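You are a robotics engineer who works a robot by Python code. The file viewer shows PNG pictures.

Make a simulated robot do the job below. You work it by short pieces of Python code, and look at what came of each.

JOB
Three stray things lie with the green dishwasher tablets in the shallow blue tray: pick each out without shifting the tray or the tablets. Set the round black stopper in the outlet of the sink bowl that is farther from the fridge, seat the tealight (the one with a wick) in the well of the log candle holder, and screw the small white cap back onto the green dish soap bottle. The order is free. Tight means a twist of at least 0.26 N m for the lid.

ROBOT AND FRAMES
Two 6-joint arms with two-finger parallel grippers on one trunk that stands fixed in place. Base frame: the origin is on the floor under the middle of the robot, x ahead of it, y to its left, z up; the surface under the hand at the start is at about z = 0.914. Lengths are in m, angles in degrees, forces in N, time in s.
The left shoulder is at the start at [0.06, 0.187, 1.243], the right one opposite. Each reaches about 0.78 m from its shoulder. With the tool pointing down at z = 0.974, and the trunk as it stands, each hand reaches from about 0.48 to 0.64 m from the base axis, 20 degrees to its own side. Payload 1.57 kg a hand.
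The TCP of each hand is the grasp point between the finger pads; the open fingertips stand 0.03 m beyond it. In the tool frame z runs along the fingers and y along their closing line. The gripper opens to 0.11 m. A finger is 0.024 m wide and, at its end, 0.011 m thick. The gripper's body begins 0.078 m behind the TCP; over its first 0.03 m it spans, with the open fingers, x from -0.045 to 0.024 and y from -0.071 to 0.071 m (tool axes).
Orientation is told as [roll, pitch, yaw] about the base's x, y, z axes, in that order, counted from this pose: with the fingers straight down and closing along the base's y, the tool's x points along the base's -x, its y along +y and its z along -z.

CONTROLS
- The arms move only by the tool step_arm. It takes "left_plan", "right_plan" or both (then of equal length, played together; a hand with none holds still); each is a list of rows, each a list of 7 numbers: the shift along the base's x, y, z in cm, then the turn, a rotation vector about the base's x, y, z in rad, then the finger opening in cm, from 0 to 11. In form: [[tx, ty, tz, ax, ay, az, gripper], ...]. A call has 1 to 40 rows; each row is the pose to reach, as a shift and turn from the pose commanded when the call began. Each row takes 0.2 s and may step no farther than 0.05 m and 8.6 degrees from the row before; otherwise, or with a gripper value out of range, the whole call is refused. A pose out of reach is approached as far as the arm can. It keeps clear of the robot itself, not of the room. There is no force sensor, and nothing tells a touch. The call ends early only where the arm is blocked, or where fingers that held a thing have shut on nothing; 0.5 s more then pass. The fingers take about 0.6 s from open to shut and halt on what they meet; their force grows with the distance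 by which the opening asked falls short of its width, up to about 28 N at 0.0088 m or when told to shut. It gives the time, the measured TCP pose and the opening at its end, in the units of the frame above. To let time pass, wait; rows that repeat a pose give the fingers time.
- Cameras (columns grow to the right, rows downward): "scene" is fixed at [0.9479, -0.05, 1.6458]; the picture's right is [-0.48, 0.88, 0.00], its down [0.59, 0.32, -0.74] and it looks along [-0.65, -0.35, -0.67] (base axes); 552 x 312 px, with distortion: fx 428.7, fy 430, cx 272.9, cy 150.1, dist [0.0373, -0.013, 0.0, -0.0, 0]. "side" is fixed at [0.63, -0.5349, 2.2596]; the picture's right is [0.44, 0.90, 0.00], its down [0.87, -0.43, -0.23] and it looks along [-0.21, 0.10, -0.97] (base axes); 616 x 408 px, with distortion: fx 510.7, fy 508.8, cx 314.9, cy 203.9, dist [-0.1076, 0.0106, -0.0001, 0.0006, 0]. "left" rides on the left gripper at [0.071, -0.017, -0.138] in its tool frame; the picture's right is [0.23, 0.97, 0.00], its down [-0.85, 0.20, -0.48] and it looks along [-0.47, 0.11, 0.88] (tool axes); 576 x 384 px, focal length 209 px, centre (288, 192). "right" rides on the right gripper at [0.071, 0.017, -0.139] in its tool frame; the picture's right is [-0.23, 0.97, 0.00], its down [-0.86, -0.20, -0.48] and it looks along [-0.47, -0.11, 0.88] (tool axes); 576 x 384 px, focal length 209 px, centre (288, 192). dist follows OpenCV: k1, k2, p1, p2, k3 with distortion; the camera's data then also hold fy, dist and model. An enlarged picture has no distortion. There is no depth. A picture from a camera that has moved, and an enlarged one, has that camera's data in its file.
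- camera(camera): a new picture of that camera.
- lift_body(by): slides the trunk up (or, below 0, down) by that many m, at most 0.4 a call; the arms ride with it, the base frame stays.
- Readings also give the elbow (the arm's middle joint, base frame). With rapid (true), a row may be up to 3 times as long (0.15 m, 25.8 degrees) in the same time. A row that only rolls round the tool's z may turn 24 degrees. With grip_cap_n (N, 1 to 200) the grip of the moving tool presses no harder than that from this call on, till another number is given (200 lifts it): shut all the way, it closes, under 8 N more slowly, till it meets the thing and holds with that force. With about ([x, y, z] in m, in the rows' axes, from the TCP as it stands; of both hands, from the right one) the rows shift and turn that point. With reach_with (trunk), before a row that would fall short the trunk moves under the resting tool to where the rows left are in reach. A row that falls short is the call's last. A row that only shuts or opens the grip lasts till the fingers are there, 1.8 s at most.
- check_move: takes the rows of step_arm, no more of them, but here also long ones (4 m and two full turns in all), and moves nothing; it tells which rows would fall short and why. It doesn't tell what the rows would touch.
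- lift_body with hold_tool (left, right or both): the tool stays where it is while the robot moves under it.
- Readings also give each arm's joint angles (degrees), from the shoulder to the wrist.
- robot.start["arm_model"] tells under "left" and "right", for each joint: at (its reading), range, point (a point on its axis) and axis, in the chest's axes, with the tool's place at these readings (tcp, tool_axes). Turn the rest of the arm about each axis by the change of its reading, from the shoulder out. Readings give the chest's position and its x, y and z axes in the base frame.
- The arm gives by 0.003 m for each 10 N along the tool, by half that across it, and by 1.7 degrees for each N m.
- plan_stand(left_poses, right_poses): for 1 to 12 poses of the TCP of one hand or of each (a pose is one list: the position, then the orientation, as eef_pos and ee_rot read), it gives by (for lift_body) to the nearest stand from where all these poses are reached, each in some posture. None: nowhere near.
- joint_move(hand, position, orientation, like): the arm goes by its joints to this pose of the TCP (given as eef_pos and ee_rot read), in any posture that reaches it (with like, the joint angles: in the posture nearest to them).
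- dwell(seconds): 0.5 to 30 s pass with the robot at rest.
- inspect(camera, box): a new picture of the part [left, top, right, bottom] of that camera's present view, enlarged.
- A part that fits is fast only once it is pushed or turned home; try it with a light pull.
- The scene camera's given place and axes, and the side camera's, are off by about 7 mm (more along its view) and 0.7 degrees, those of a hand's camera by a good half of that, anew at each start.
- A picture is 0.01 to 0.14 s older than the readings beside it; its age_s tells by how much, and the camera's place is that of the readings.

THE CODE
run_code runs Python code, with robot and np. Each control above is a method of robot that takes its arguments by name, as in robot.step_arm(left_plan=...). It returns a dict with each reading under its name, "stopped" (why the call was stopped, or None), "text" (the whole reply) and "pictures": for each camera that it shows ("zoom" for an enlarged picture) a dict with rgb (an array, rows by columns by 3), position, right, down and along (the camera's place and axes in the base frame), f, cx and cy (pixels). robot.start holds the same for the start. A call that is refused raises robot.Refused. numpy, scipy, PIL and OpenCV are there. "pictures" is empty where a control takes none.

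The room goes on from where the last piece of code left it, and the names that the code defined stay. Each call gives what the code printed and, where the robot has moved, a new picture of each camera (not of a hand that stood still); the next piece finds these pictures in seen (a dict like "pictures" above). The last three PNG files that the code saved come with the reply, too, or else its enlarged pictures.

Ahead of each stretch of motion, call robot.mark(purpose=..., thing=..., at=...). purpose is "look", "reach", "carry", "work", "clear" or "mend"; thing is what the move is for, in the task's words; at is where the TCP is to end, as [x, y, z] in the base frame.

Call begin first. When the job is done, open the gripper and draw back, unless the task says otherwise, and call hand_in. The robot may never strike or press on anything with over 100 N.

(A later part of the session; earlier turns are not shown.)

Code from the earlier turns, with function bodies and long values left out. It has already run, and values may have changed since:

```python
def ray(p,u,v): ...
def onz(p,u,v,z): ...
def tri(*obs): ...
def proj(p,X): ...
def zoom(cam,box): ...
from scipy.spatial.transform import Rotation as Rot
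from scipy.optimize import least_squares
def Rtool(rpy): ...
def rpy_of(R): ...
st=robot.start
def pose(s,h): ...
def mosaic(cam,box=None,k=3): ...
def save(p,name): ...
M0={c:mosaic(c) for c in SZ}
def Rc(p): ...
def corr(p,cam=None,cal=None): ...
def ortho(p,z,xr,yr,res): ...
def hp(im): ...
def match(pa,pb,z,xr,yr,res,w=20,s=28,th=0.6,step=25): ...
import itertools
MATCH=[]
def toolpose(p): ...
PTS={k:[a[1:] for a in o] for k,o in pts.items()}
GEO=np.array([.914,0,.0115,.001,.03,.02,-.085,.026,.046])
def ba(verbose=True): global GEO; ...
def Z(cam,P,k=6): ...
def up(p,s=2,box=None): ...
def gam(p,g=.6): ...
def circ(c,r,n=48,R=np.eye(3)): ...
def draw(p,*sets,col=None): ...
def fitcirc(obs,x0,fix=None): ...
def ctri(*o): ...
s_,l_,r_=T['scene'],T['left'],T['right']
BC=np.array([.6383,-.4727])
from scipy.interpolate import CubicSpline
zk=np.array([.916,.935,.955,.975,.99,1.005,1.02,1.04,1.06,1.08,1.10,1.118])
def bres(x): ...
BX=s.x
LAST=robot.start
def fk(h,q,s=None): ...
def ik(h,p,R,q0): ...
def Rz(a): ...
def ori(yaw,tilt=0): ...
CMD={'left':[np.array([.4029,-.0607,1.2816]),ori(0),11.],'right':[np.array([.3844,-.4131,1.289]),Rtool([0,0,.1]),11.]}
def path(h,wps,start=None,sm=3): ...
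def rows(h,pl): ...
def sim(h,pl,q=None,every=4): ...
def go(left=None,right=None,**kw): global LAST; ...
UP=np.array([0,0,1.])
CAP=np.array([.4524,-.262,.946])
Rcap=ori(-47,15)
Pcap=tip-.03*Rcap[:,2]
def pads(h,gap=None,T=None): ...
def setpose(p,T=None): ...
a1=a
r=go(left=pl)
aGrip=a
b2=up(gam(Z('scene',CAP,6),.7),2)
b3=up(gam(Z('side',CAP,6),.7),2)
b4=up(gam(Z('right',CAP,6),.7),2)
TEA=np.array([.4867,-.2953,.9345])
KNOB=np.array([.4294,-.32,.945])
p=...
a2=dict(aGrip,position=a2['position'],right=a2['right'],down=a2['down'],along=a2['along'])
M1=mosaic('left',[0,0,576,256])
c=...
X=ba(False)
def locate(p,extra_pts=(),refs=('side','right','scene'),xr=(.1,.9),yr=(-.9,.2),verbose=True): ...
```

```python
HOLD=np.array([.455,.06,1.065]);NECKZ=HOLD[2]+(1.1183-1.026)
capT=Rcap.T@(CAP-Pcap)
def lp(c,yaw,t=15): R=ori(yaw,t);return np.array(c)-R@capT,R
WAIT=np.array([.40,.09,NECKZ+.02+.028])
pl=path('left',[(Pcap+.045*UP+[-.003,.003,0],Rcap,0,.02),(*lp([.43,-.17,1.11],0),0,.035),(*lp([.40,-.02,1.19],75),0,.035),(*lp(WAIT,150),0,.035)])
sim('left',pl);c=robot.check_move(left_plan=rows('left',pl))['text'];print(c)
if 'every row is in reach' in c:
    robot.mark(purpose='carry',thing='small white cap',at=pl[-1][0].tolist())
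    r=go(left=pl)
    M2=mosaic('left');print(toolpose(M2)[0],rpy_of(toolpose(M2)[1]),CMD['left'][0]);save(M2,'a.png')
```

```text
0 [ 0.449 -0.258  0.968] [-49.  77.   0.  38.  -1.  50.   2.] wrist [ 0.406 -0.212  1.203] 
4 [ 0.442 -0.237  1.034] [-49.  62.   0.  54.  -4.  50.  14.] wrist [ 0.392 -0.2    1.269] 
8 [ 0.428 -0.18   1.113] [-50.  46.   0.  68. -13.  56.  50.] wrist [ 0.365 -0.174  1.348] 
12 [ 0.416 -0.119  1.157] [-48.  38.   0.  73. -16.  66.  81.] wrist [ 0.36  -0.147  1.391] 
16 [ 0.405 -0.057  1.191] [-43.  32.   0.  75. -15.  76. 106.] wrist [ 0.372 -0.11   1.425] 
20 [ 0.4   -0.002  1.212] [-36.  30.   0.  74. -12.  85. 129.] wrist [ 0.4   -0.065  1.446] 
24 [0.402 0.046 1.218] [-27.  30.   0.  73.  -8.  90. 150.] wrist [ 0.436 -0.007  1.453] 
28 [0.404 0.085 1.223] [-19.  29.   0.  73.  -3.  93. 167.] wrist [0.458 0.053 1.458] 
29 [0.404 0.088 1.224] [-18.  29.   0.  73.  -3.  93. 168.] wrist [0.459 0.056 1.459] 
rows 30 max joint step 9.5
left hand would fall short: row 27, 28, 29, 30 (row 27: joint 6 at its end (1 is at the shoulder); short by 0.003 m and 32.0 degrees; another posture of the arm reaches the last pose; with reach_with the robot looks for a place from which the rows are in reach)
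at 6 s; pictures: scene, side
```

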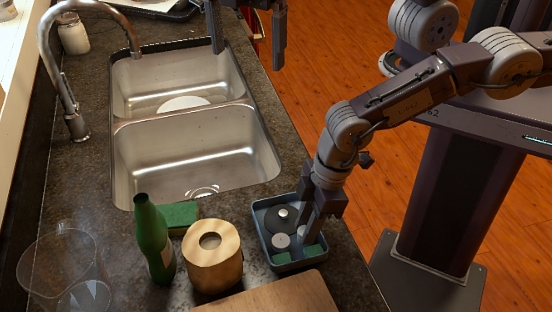

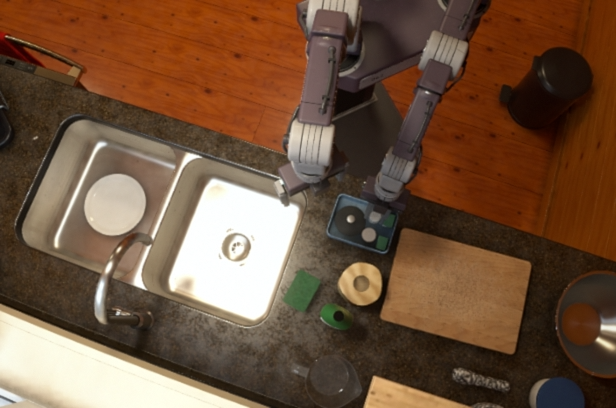

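```python
def rows(h,pl):
    out=[];prev=np.zeros(3)
    for p,R,g in pl:
        v=Rot.from_matrix(R@CMD[h][1].T).as_rotvec();n=np.linalg.norm(v)
        if n>1e-6:
            w=v-2*np.pi*v/n
            if np.linalg.norm(w-prev)<np.linalg.norm(v-prev): v=w
        prev=v;out.append([*map(float,(p-CMD[h][0])*100),*map(float,v),float(np.clip(g,0,11))])
    return out
def ok(**pl):
    c=robot.check_move(**{h+'_plan':rows(h,v) for h,v in pl.items()})['text'];print(c);return 'every row is in reach' in c
if ok(left=pl):
    robot.mark(purpose='carry',thing='small white cap',at=pl[-1][0].tolist())
    r=go(left=pl)
    M2=mosaic('left');print(toolpose(M2)[0],rpy_of(toolpose(M2)[1]),CMD['left'][0]);save(M2,'a.png')
```

```text
every row is in reach
left t 12.3 [0.4033 0.0902 1.2229] [0.1, -15.3, 149.8] gap 0.0296 err mm [-0.8  2.6 -0.9] deg [ 0.07  0.31 -0.17] [-17.8, 28.1, 0.0, 73.8, -3.1, 92.9, 167.9]
right t 12.3 [ 0.3847 -0.4136  1.289 ] [0.1, 0.2, 0.2] gap 0.11 err mm [ 0.3 -0.5  0. ] deg [0.1 0.2 0.1] [34.9, 23.3, 0.0, 65.1, 0.0, 91.8, -35.0]
[0.404  0.0903 1.2247] [  0.1227 -15.2627 149.9131] [0.4041 0.0876 1.2238]
at 12 s; pictures: scene, left, side, a.png
```

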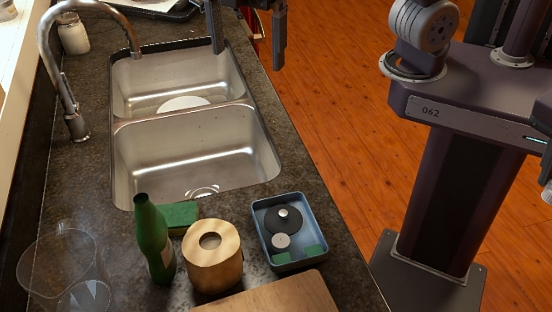

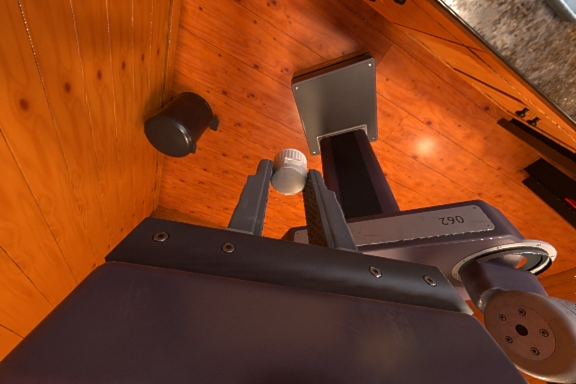

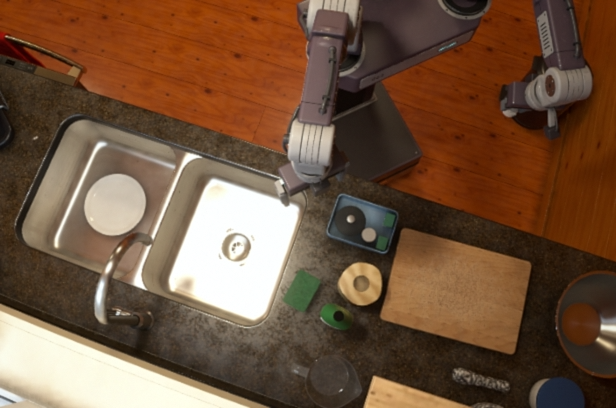

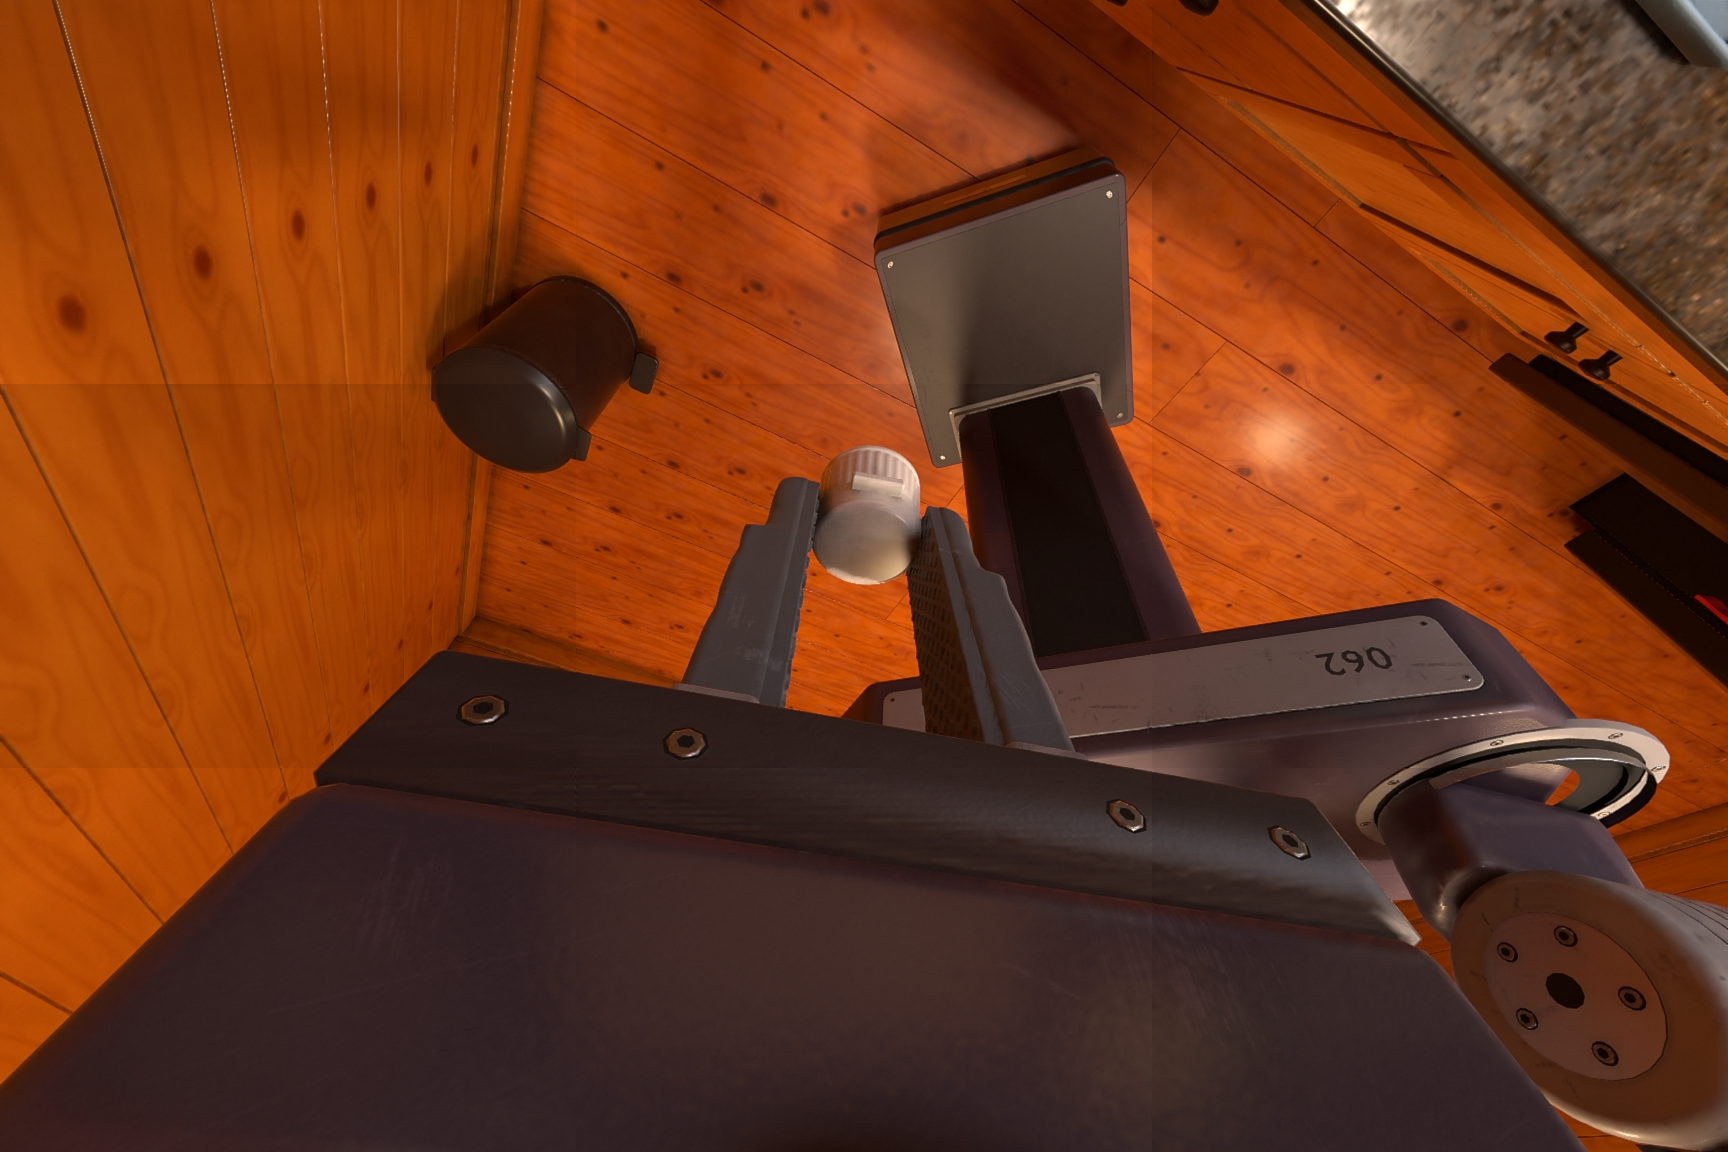

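```python
TB=58;YB=-53
Rb=ori(YB,TB);Pb=np.array([*BC,1.026])-.011*Rb[:,2];Pb0=Pb-.07*Rb[:,2]
qb0,e=ik('right',Pb0,Rb,[12,60,0,85,68,-38,-42]);print(qb0,e)
def handpts(gap):
    L=[]
    for sy in(-1,1):
        for x in(-.012,.012):
            for z in np.arange(-.078,.0301,.009):
                for y in(gap/2,gap/2+(.011 if z>.005 else .016)):L.append([x,sy*y,z])
    for x in np.linspace(-.045,.024,4):
        for y in np.linspace(-.071,.071,8):
            for z in(-.078,-.1,-.13):L.append([x,y,z])
    for d in itertools.product((-.02,0,.02),repeat=3):L.append(np.array([.076,.018,-.148])+d)
    return np.array(L)
def clear(p,R,gap):
    P=p+handpts(gap)@R.T
    def cyl(c,r,top):
        a=np.linalg.norm(P[:,:2]-c,axis=1)-r;b=P[:,2]-top
        return round(float(np.where((a<0)&(b<0),np.maximum(a,b),np.hypot(np.maximum(a,0),np.maximum(b,0))).min()),3)
    return dict(log=cyl([.594,-.381],.056,1.008),body=cyl(BC,.039,1.06),neck=cyl(BC,.02,1.146),tray=cyl([.455,-.295],.1,.945))
q0=np.array(LAST['right_joint angles'])
for s in np.linspace(0,1,11):
    p,R,_=fk('right',q0+(qb0-q0)*s);print(p,rpy_of(R).round(0),clear(p,R,.11))
print(clear(Pb,Rb,.11))
def rp(c,yaw): R=ori(yaw,TB);return np.array(c)-.011*R[:,2],R
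carry=lambda start: path('right',[(*rp([*BC,1.15],YB),0,.028),(*rp([.585,-.27,1.15],-20),0,.035),(*rp([.51,-.08,1.11],22),0,.035),(*rp(HOLD,45),0,.03)],start=start)
sim('right',carry([Pb,Rb,0]),qb0,1)
```

```text
[  9.3781  53.2241   0.      92.6272  70.2021 -38.4354 -38.4986] 3.787731583493215e-16
[ 0.3835 -0.4101  1.2894] [0. 0. 0.] {'log': 0.29, 'body': 0.285, 'neck': 0.25, 'tray': 0.314}
[ 0.448  -0.3958  1.2599] [  2. -10.   2.] {'log': 0.24, 'body': 0.216, 'neck': 0.173, 'tray': 0.285}
[ 0.5074 -0.3789  1.2364] [  3. -19.   1.] {'log': 0.198, 'body': 0.165, 'neck': 0.111, 'tray': 0.26}
[ 0.5595 -0.3637  1.2174] [  6. -28.  -2.] {'log': 0.172, 'body': 0.129, 'neck': 0.067, 'tray': 0.244}
[ 0.6027 -0.3538  1.2005] [  8. -36.  -8.] {'log': 0.154, 'body': 0.105, 'neck': 0.046, 'tray': 0.235}
[ 0.6354 -0.3512  1.183 ] [ 11. -42. -16.] {'log': 0.136, 'body': 0.086, 'neck': 0.039, 'tray': 0.23}
[ 0.6561 -0.3561  1.1632] [ 13. -46. -26.] {'log': 0.116, 'body': 0.066, 'neck': 0.029, 'tray': 0.222}
[ 0.6632 -0.3676  1.1402] [ 14. -49. -35.] {'log': 0.096, 'body': 0.042, 'neck': 0.016, 'tray': 0.203}
[ 0.6557 -0.3836  1.1151] [ 13. -52. -44.] {'log': 0.073, 'body': 0.019, 'neck': 0.0, 'tray': 0.17}
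[ 0.6333 -0.4013  1.0901] [  8. -55. -50.] {'log': 0.053, 'body': -0.001, 'neck': 0.002, 'tray': 0.139}
[ 0.597  -0.4178  1.0689] [ -0. -58. -53.] {'log': 0.035, 'body': 0.027, 'neck': 0.046, 'tray': 0.11}
{'log': 0.016, 'body': 0.016, 'neck': 0.033, 'tray': 0.073}
0 [ 0.633 -0.465  1.037] [ 14.  65.   0.  74.  74. -33. -48.] wrist [ 0.509 -0.301  1.166] 
1 [ 0.633 -0.465  1.05 ] [ 14.  63.   0.  75.  75. -33. -50.] wrist [ 0.509 -0.301  1.179] 
2 [ 0.633 -0.465  1.072] [ 14.  60.   0.  76.  79. -33. -54.] wrist [ 0.509 -0.301  1.201] 
3 [ 0.633 -0.465  1.099] [ 14.  56.   0.  77.  83. -32. -59.] wrist [ 0.509 -0.301  1.228] 
4 [ 0.632 -0.464  1.125] [ 14.  53.   0.  77.  88. -32. -65.] wrist [ 0.508 -0.3    1.254] 
5 [ 0.629 -0.454  1.144] [ 14.  49.   0.  81.  88. -31. -66.] wrist [ 0.5   -0.294  1.273] 
6 [ 0.624 -0.434  1.154] [ 13.  44.   0.  87.  83. -29. -62.] wrist [ 0.485 -0.281  1.283] 
7 [ 0.615 -0.403  1.156] [ 11.  40.   0.  95.  73. -28. -52.] wrist [ 0.464 -0.264  1.285] 
8 [ 0.606 -0.371  1.156] [  9.  36.   0. 103.  61. -27. -43.] wrist [ 0.442 -0.246  1.285] 
9 [ 0.597 -0.338  1.156] [  7.  33.   0. 109.  51. -27. -34.] wrist [ 0.422 -0.229  1.285] 
10 [ 0.587 -0.306  1.156] [  5.  30.   0. 115.  42. -28. -27.] wrist [ 0.403 -0.214  1.284] 
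11 [ 0.577 -0.274  1.154] [  3.  28.   0. 120.  32. -29. -19.] wrist [ 0.384 -0.201  1.283] 
12 [ 0.566 -0.243  1.15 ] [  1.  26.   0. 125.  22. -31. -12.] wrist [ 0.366 -0.192  1.279] 
13 [ 0.554 -0.212  1.144] [  0.  25.   0. 130.  11. -33.  -6.] wrist [ 0.349 -0.185  1.273] 
14 [ 0.541 -0.181  1.137] [ -1.  25.   0. 133.   2. -36.  -1.] wrist [ 0.335 -0.18   1.266] 
15 [ 0.529 -0.151  1.13 ] [ -2.  25.   0. 136.  -6. -40.   2.] wrist [ 0.324 -0.174  1.259] 
16 [ 0.516 -0.12   1.124] [ -4.  26.   0. 138. -12. -42.   4.] wrist [ 0.316 -0.168  1.253] 
17 [ 0.505 -0.091  1.117] [ -6.  27.   0. 139. -17. -45.   5.] wrist [ 0.311 -0.161  1.245] 
18 [ 0.494 -0.063  1.109] [ -8.  29.   0. 140. -20. -47.   5.] wrist [ 0.307 -0.151  1.238] 
19 [ 0.483 -0.037  1.101] [-11.  31.   0. 140. -22. -49.   4.] wrist [ 0.305 -0.139  1.229] 
20 [ 0.473 -0.011  1.092] [-14.  33.   0. 140. -23. -51.   4.] wrist [ 0.303 -0.127  1.221] 
21 [0.463 0.015 1.084] [-17.  35.   0. 139. -24. -52.   3.] wrist [ 0.302 -0.114  1.212] 
22 [0.455 0.036 1.077] [-19.  37.   0. 138. -25. -53.   3.] wrist [ 0.302 -0.102  1.205] 
23 [0.45  0.049 1.072] [-20.  38.   0. 137. -25. -53.   3.] wrist [ 0.302 -0.095  1.201] 
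24 [0.448 0.053 1.071] [-21.  38.   0. 137. -26. -53.   3.] wrist [ 0.303 -0.092  1.2  ] 
rows 25 max joint step 18.3
at 12 s; pictures: none, as the robot has not moved
```

```python
for P,y,t in (([.53,-.39,1.12],-42,58),([.52,-.39,1.12],-38,55),([.52,-.36,1.12],-45,58),([.50,-.39,1.13],-35,52)):
    qq,e=ik('right',np.array(P),ori(y,t),[15,40,0,115,35,-30,-20]);print(P,y,t,qq.round(0))
    o=[]
    for s in np.linspace(0,1,11):
        p,R,_=fk('right',q0+(qq-q0)*s);o.append(min(clear(p,R,.11).values()))
        if round(s*10)%2==0:print('   ',p)
    print(o)
```

```text
[0.53, -0.39, 1.12] -42 58 [ 12.  34.   0. 121.  44. -38. -20.]
    [ 0.3835 -0.4101  1.2894]
    [ 0.4737 -0.3871  1.2336]
    [ 0.54   -0.3635  1.1914]
    [ 0.5739 -0.3553  1.1578]
    [ 0.5703 -0.3664  1.1313]
    [ 0.53 -0.39  1.12]
[0.25, 0.191, 0.141, 0.102, 0.075, 0.059, 0.053, 0.053, 0.061, 0.076, 0.086]
[0.52, -0.39, 1.12] -38 55 [ 15.  31.   0. 124.  36. -32. -18.]
    [ 0.3835 -0.4101  1.2894]
    [ 0.4627 -0.3933  1.234 ]
    [ 0.5213 -0.3743  1.1904]
    [ 0.5523 -0.3657  1.1562]
    [ 0.5517 -0.3722  1.131 ]
    [ 0.52 -0.39  1.12]
[0.25, 0.198, 0.152, 0.115, 0.089, 0.072, 0.066, 0.066, 0.073, 0.085, 0.085]
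[0.52, -0.36, 1.12] -45 58 [  5.  33.   0. 123.  55. -42. -23.]
    [ 0.3835 -0.4101  1.2894]
    [ 0.4835 -0.3713  1.2348]
    [ 0.5545 -0.334   1.1955]
    [ 0.587  -0.3192  1.162 ]
    [ 0.5751 -0.3312  1.1324]
    [ 0.52 -0.36  1.12]
[0.25, 0.186, 0.134, 0.099, 0.081, 0.075, 0.074, 0.074, 0.079, 0.084, 0.086]
[0.5, -0.39, 1.13] -35 52 [ 19.  25.   0. 127.  30. -26. -17.]
    [ 0.3835 -0.4101  1.2894]
    [ 0.4509 -0.3978  1.2373]
    [ 0.5006 -0.3825  1.1954]
    [ 0.527  -0.3742  1.1631]
    [ 0.5268 -0.3773  1.1401]
    [ 0.5  -0.39  1.13]
[0.25, 0.205, 0.165, 0.133, 0.109, 0.093, 0.087, 0.087, 0.093, 0.097, 0.094]
at 12 s; pictures: none, as the robot has not moved
```

```python
def report(r):
    for h in CMD:
        p,R=pose(r,h)
        print(h,'t',r['time'],p,r[h+'_ee_rot'],'gap',r[h+'_finger_gap'],'err mm',((p-CMD[h][0])*1000).round(1),'deg',np.degrees(Rot.from_matrix(R@CMD[h][1].T).as_rotvec()).round(2),r[h+'_joint angles'])
def jm(h,P,R,like):
    global LAST
    r=robot.joint_move(hand=h,position=[float(a) for a in P],orientation=[float(a) for a in rpy_of(R)],like=[float(a) for a in like]);LAST=r
    if r['stopped']: print('STOPPED',r['text'])
    else: CMD[h][:2]=[np.array(P),R]
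    report(r);return r
robot.mark(purpose='reach',thing='green dish soap bottle',at=Pb.tolist())
P=np.array([.53,-.385,1.12]);R=ori(-42,58);qq,e=ik('right',P,R,[12,34,0,121,44,-38,-20])
r=jm('right',P,R,qq);print(r['text'])
pl=path('right',[(Pb-.075*Rb[:,2],Rb,11,.03),(Pb,Rb,11,.02)])
sim('right',pl,every=1)
for p,R,g in pl: print(clear(p,R,.11))
ok(right=pl+carry(pl[-1]))
```

```text
left t 16.0 [0.4033 0.0903 1.2228] [0.2, -15.4, 149.6] gap 0.0296 err mm [-0.8  2.7 -1. ] deg [ 0.03  0.44 -0.35] [-17.9, 28.1, 0.0, 73.9, -3.2, 92.9, 167.8]
right t 16.0 [ 0.5301 -0.385   1.1197] [0.2, -57.9, -42.2] gap 0.11 err mm [ 0.1  0.  -0.3] deg [ 0.15  0.   -0.03] [10.6, 33.1, 0.0, 121.8, 45.6, -38.2, -20.7]
time: 16.0
left_eef_pos: [0.4033, 0.0903, 1.2228]
left_ee_rot: [0.2, -15.4, 149.6]
left_finger_gap: 0.0296
left_joint angles: [-17.9, 28.1, 0.0, 73.9, -3.2, 92.9, 167.8]
left_elbow: [0.2133, 0.1361, 1.4776]
right_eef_pos: [0.5301, -0.385, 1.1197]
right_ee_rot: [0.2, -57.9, -42.2]
right_finger_gap: 0.11
right_joint angles: [10.6, 33.1, 0.0, 121.8, 45.6, -38.2, -20.7]
right_elbow: [0.2429, -0.2203, 1.4651]
trunk travel left (down, up): [-0.771, 0.219]
chest position: [0.0026, 0.0009, 1.2423]
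chest axes: [[1.0, 0.0, -0.0014], [0.0, 1.0, 0.0006], [0.0014, -0.0006, 1.0]]
0 [ 0.534 -0.387  1.117] [ 11.  35.   0. 120.  46. -38. -21.] wrist [ 0.382 -0.247  1.246] 
1 [ 0.545 -0.392  1.109] [ 11.  38.   0. 116.  50. -38. -24.] wrist [ 0.398 -0.247  1.238] 
2 [ 0.562 -0.4    1.096] [ 10.  43.   0. 109.  57. -38. -28.] wrist [ 0.423 -0.248  1.225] 
3 [ 0.581 -0.41   1.081] [ 10.  48.   0. 100.  64. -38. -33.] wrist [ 0.45  -0.251  1.21 ] 
4 [ 0.597 -0.421  1.068] [ 10.  53.   0.  93.  68. -38. -37.] wrist [ 0.471 -0.258  1.197] 
5 [ 0.609 -0.433  1.057] [ 11.  57.   0.  87.  70. -37. -40.] wrist [ 0.485 -0.269  1.186] 
6 [ 0.618 -0.446  1.047] [ 13.  60.   0.  82.  71. -36. -42.] wrist [ 0.494 -0.281  1.176] 
7 [ 0.626 -0.457  1.039] [ 14.  63.   0.  78.  72. -34. -45.] wrist [ 0.502 -0.292  1.167] 
8 [ 0.631 -0.463  1.034] [ 14.  65.   0.  75.  73. -34. -46.] wrist [ 0.507 -0.298  1.162] 
9 [ 0.633 -0.465  1.032] [ 15.  66.   0.  74.  73. -33. -47.] wrist [ 0.509 -0.301  1.161] 
rows 10 max joint step 8.5
{'log': 0.083, 'body': 0.091, 'neck': 0.094, 'tray': 0.153}
{'log': 0.075, 'body': 0.078, 'neck': 0.083, 'tray': 0.15}
{'log': 0.062, 'body': 0.058, 'neck': 0.068, 'tray': 0.137}
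{'log': 0.047, 'body': 0.038, 'neck': 0.054, 'tray': 0.122}
{'log': 0.034, 'body': 0.025, 'neck': 0.044, 'tray': 0.109}
{'log': 0.031, 'body': 0.019, 'neck': 0.038, 'tray': 0.098}
{'log': 0.031, 'body': 0.016, 'neck': 0.035, 'tray': 0.088}
{'log': 0.029, 'body': 0.016, 'neck': 0.035, 'tray': 0.08}
{'log': 0.02, 'body': 0.016, 'neck': 0.035, 'tray': 0.075}
{'log': 0.016, 'body': 0.016, 'neck': 0.033, 'tray': 0.073}
every row is in reach
at 16 s; pictures: scene, right, side
```

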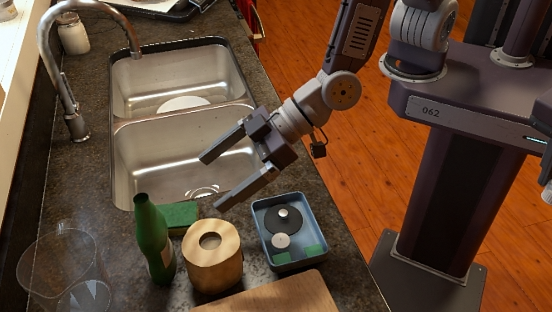

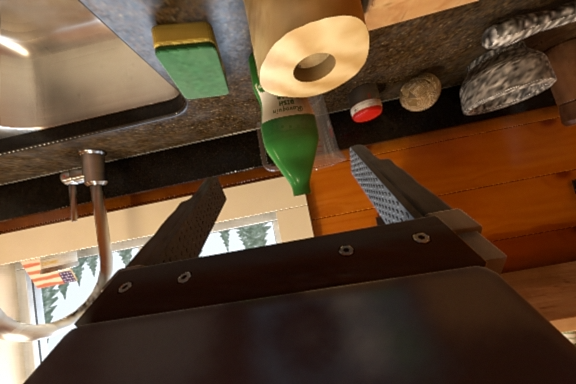

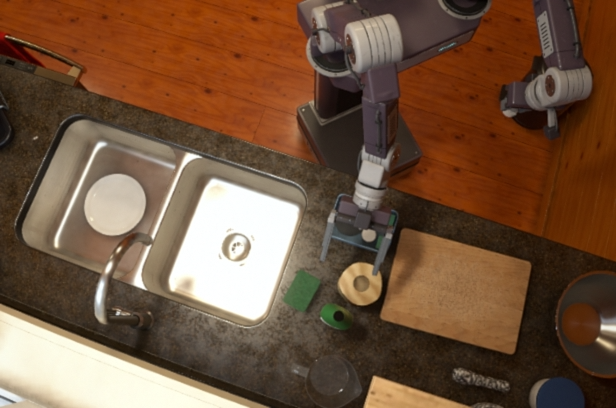

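```python
def bring(z,T=None):
    a=CubicSpline(zk,BX[2:14])(z);b=CubicSpline(zk,BX[14:26])(z);t=np.linspace(0,2*np.pi,60,endpoint=False);e=2/BX[1]
    P=np.c_[a*np.sign(np.cos(t))*np.abs(np.cos(t))**e,b*np.sign(np.sin(t))*np.abs(np.sin(t))**e,0*t]@Rz(np.degrees(BX[0])).T+[*BC,z]
    return P
a=up(gam(Z('right',[*BC,1.04],2.5),.7),2)
save(draw(a,bring(1.118),bring(1.04),bring(1.012),bring(.985),circ([.594,-.3814,1.0082],.0205)),'a.png')
print(toolpose(a)[0],rpy_of(toolpose(a)[1]))
b=up(gam(Z('scene',WAIT,6),.7),2);c=setpose(up(Z('left',WAIT,6),2))
save(draw(b,circ(WAIT-[0,0,.001],.0155),circ(WAIT-[0,0,.027],.0155),pads('left',.0296)),'b.png')
save(draw(c,circ(WAIT-[0,0,.001],.0155),circ(WAIT-[0,0,.027],.0155),pads('left',.0296)),'c.png');capRef=c
```

```text
[ 0.5312 -0.3841  1.1203] [  0.0599 -58.0024 -42.0901]
at 16 s; pictures: a.png, b.png, c.png
```

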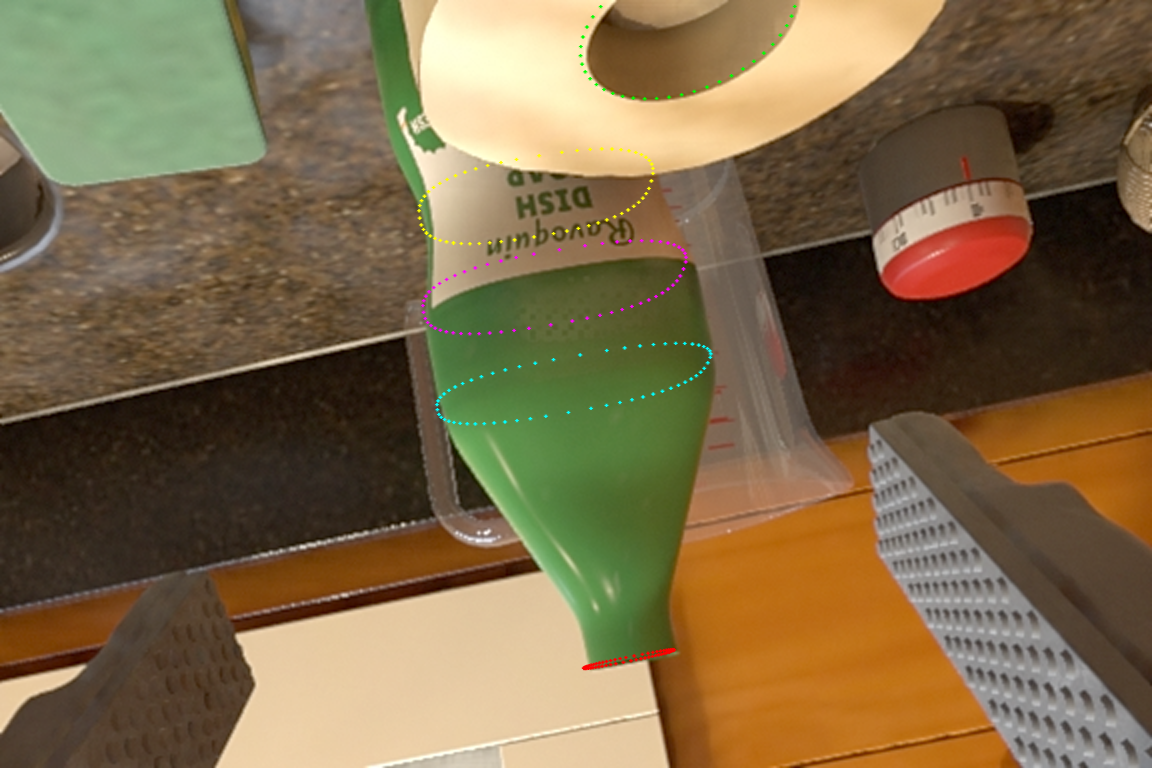

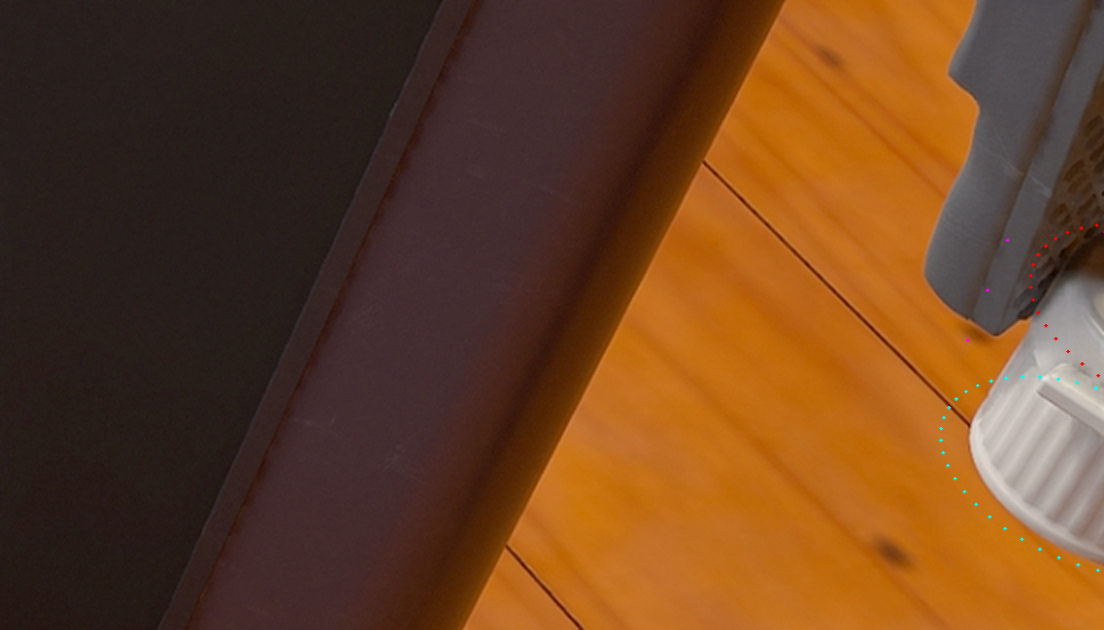

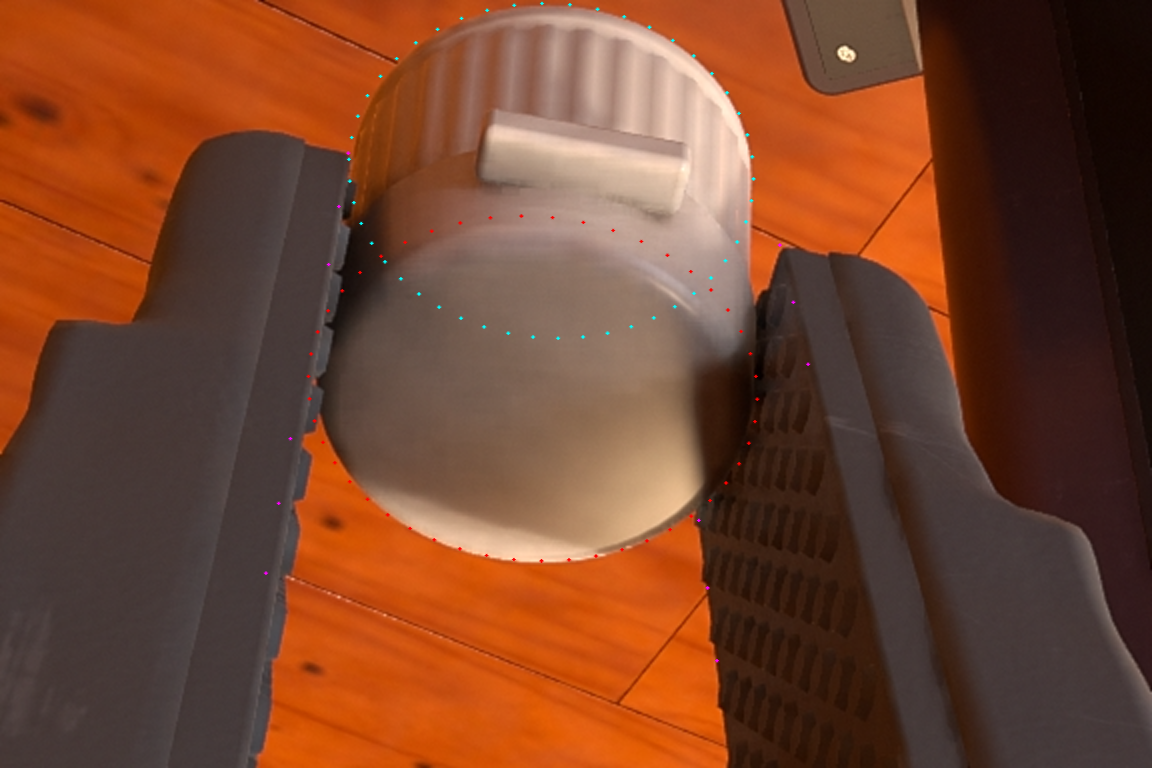

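```python
pl=path('right',[(Pb-.075*Rb[:,2],Rb,11,.03),(Pb,Rb,10,.018)])
r=go(right=pl+[[Pb,Rb,0.]])
a=up(gam(Z('right',[*BC,1.03],2.5),.7),2);print(toolpose(a)[0],rpy_of(toolpose(a)[1]),Pb);botRef=a
save(draw(a,bring(1.118),bring(1.04),bring(1.012),bring(.985),circ([.594,-.3814,1.0082],.0205)),'a.png')
b=up(gam(Z('scene',[*BC,1.03],3),.7),2)
save(draw(b,bring(1.118),pads('right',r['right_finger_gap']),bring(.916)),'b.png')
c=up(gam(Z('side',[*BC,1.03],6),.7),2)
save(draw(c,bring(1.118),pads('right',r['right_finger_gap']),bring(1.03)),'c.png')
```

```text
left t 19.6 [0.4033 0.0902 1.2232] [0.1, -15.3, 150.1] gap 0.0296 err mm [-0.8  2.6 -0.6] deg [0.07 0.31 0.13] [-17.9, 28.0, 0.0, 73.9, -3.1, 92.9, 168.3]
right t 19.6 [ 0.6321 -0.4667  1.0321] [-0.1, -57.8, -52.9] gap 0.0773 err mm [-0.6 -1.5  0.3] deg [0.13 0.16 0.02] [14.3, 65.2, 0.0, 74.5, 73.1, -33.6, -46.9]
[ 0.6339 -0.4655  1.0325] [ -0.1244 -57.9526 -52.882 ] [ 0.6327 -0.4652  1.0318]
at 20 s; pictures: scene, right, side, a.png, b.png, c.png
```

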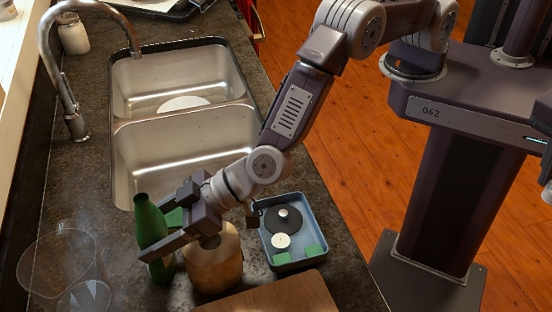

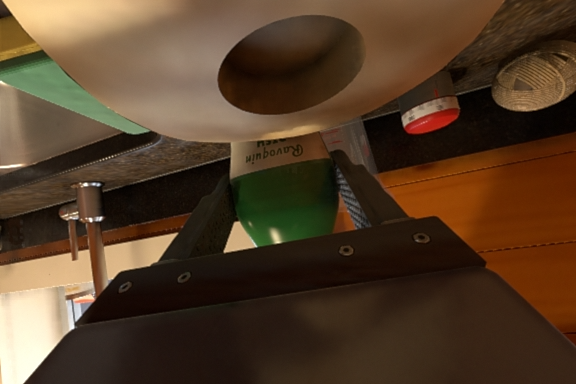

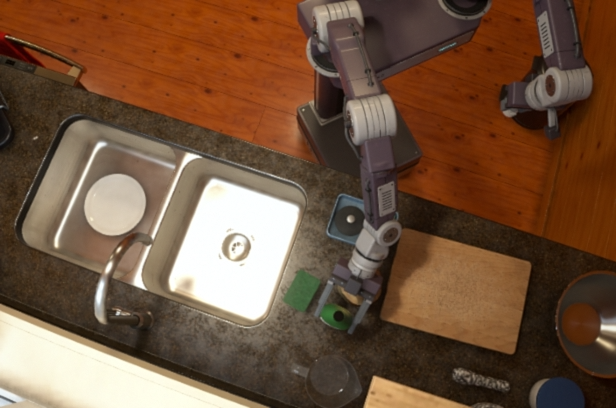

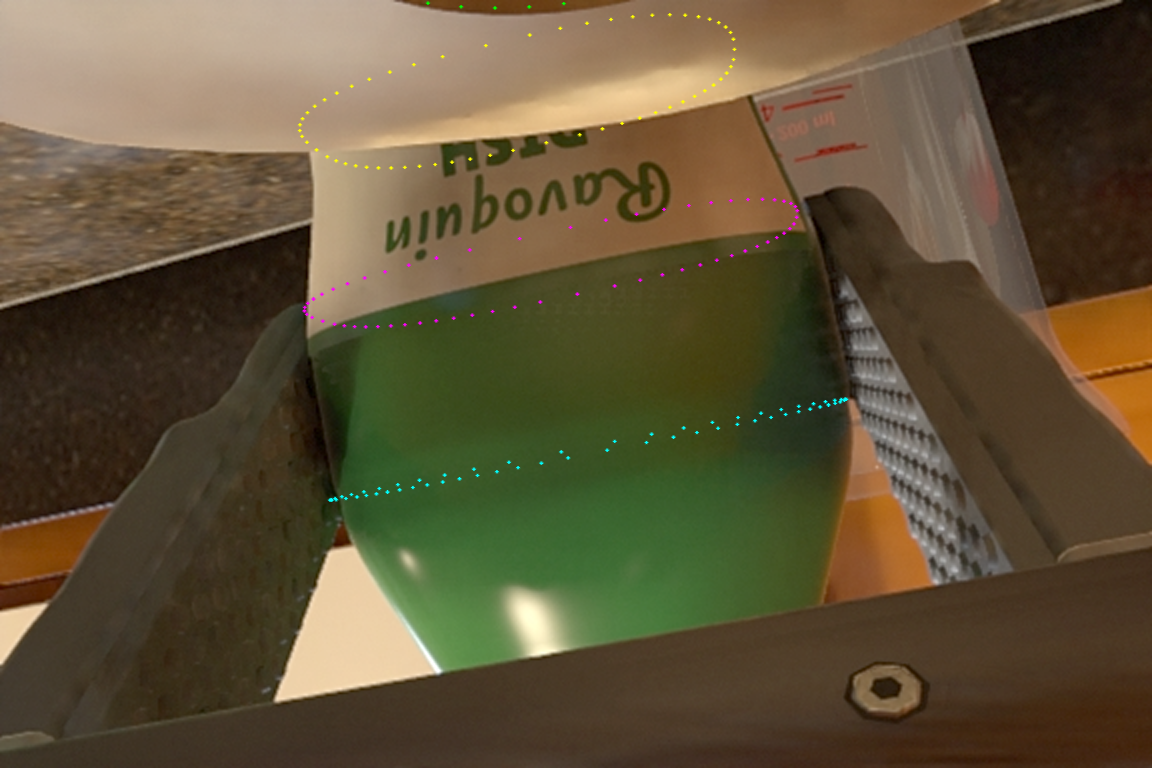

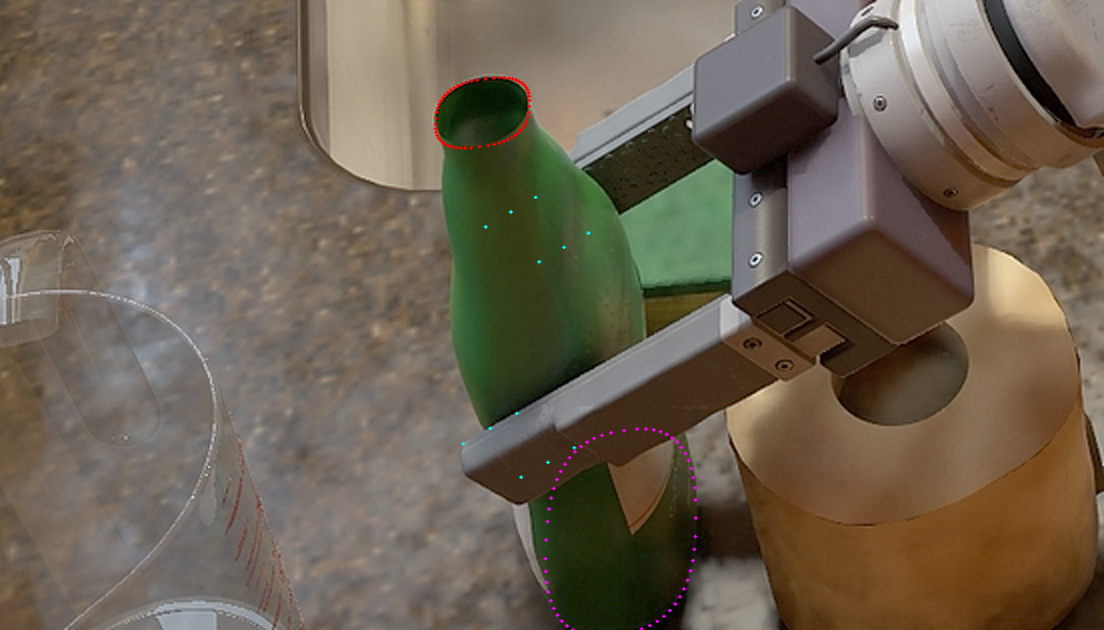

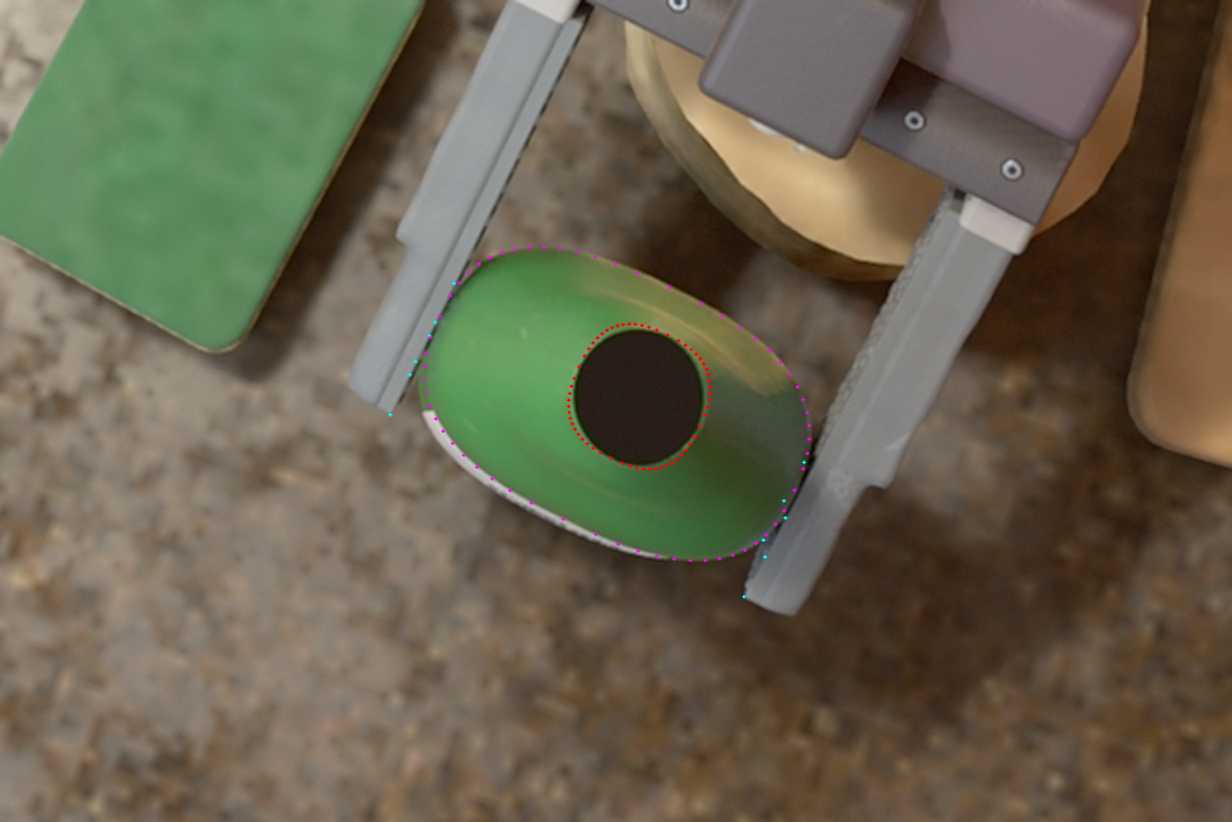

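```python
pl=path('right',[(*rp([*BC,1.05],YB),0,.012),(*rp([*BC,1.155],YB),0,.025),(*rp([.585,-.27,1.155],-20),0,.03),(*rp([.51,-.08,1.11],22),0,.03),(*rp(HOLD,45),0,.025)],sm=4)
print(len(pl))
if ok(right=pl):
    robot.mark(purpose='carry',thing='green dish soap bottle',at=pl[-1][0].tolist())
    r=go(right=pl)
    def bh(P): return (P-[*BC,1.026])@Rz(45-YB).T+HOLD
    N=np.array([*HOLD[:2],NECKZ])
    a=up(gam(Z('right',HOLD-[0,0,.03],2),.7),2);print(toolpose(a)[0],rpy_of(toolpose(a)[1]),CMD['right'][0]);botH=a
    save(draw(setpose(a),*[bh(bring(z)) for z in(1.04,1.012,.985,.916)]),'a.png')
    b=up(gam(Z('scene',HOLD+[0,0,.02],2.2),.7),2)
    save(draw(b,circ(N,.0124),pads('right',r['right_finger_gap']),bh(bring(.916))),'b.png')
    c=up(gam(Z('left',N,3),.7),2)
    save(draw(c,circ(N,.0124),pads('right',r['right_finger_gap']),bh(bring(1.03))),'c.png')
```

```text
30
every row is in reach
left t 26.5 [0.4023 0.0914 1.2246] [0.1, -15.3, 150.1] gap 0.0296 err mm [-1.8  3.8  0.8] deg [0.07 0.31 0.13] [-17.9, 28.1, 0.0, 73.8, -3.1, 93.0, 168.3]
right t 26.5 [0.4486 0.053  1.0704] [0.4, -58.0, 44.9] gap 0.0773 err mm [ 0.2 -0.4 -0.4] deg [0.15 0.15 0.24] [-21.3, 37.9, 0.0, 136.6, -25.5, -53.0, 2.9]
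[0.4479 0.0538 1.0704] [  0.3503 -57.9096  44.8259] [0.4484 0.0534 1.0708]
at 27 s; pictures: scene, right, side, a.png, b.png, c.png
```

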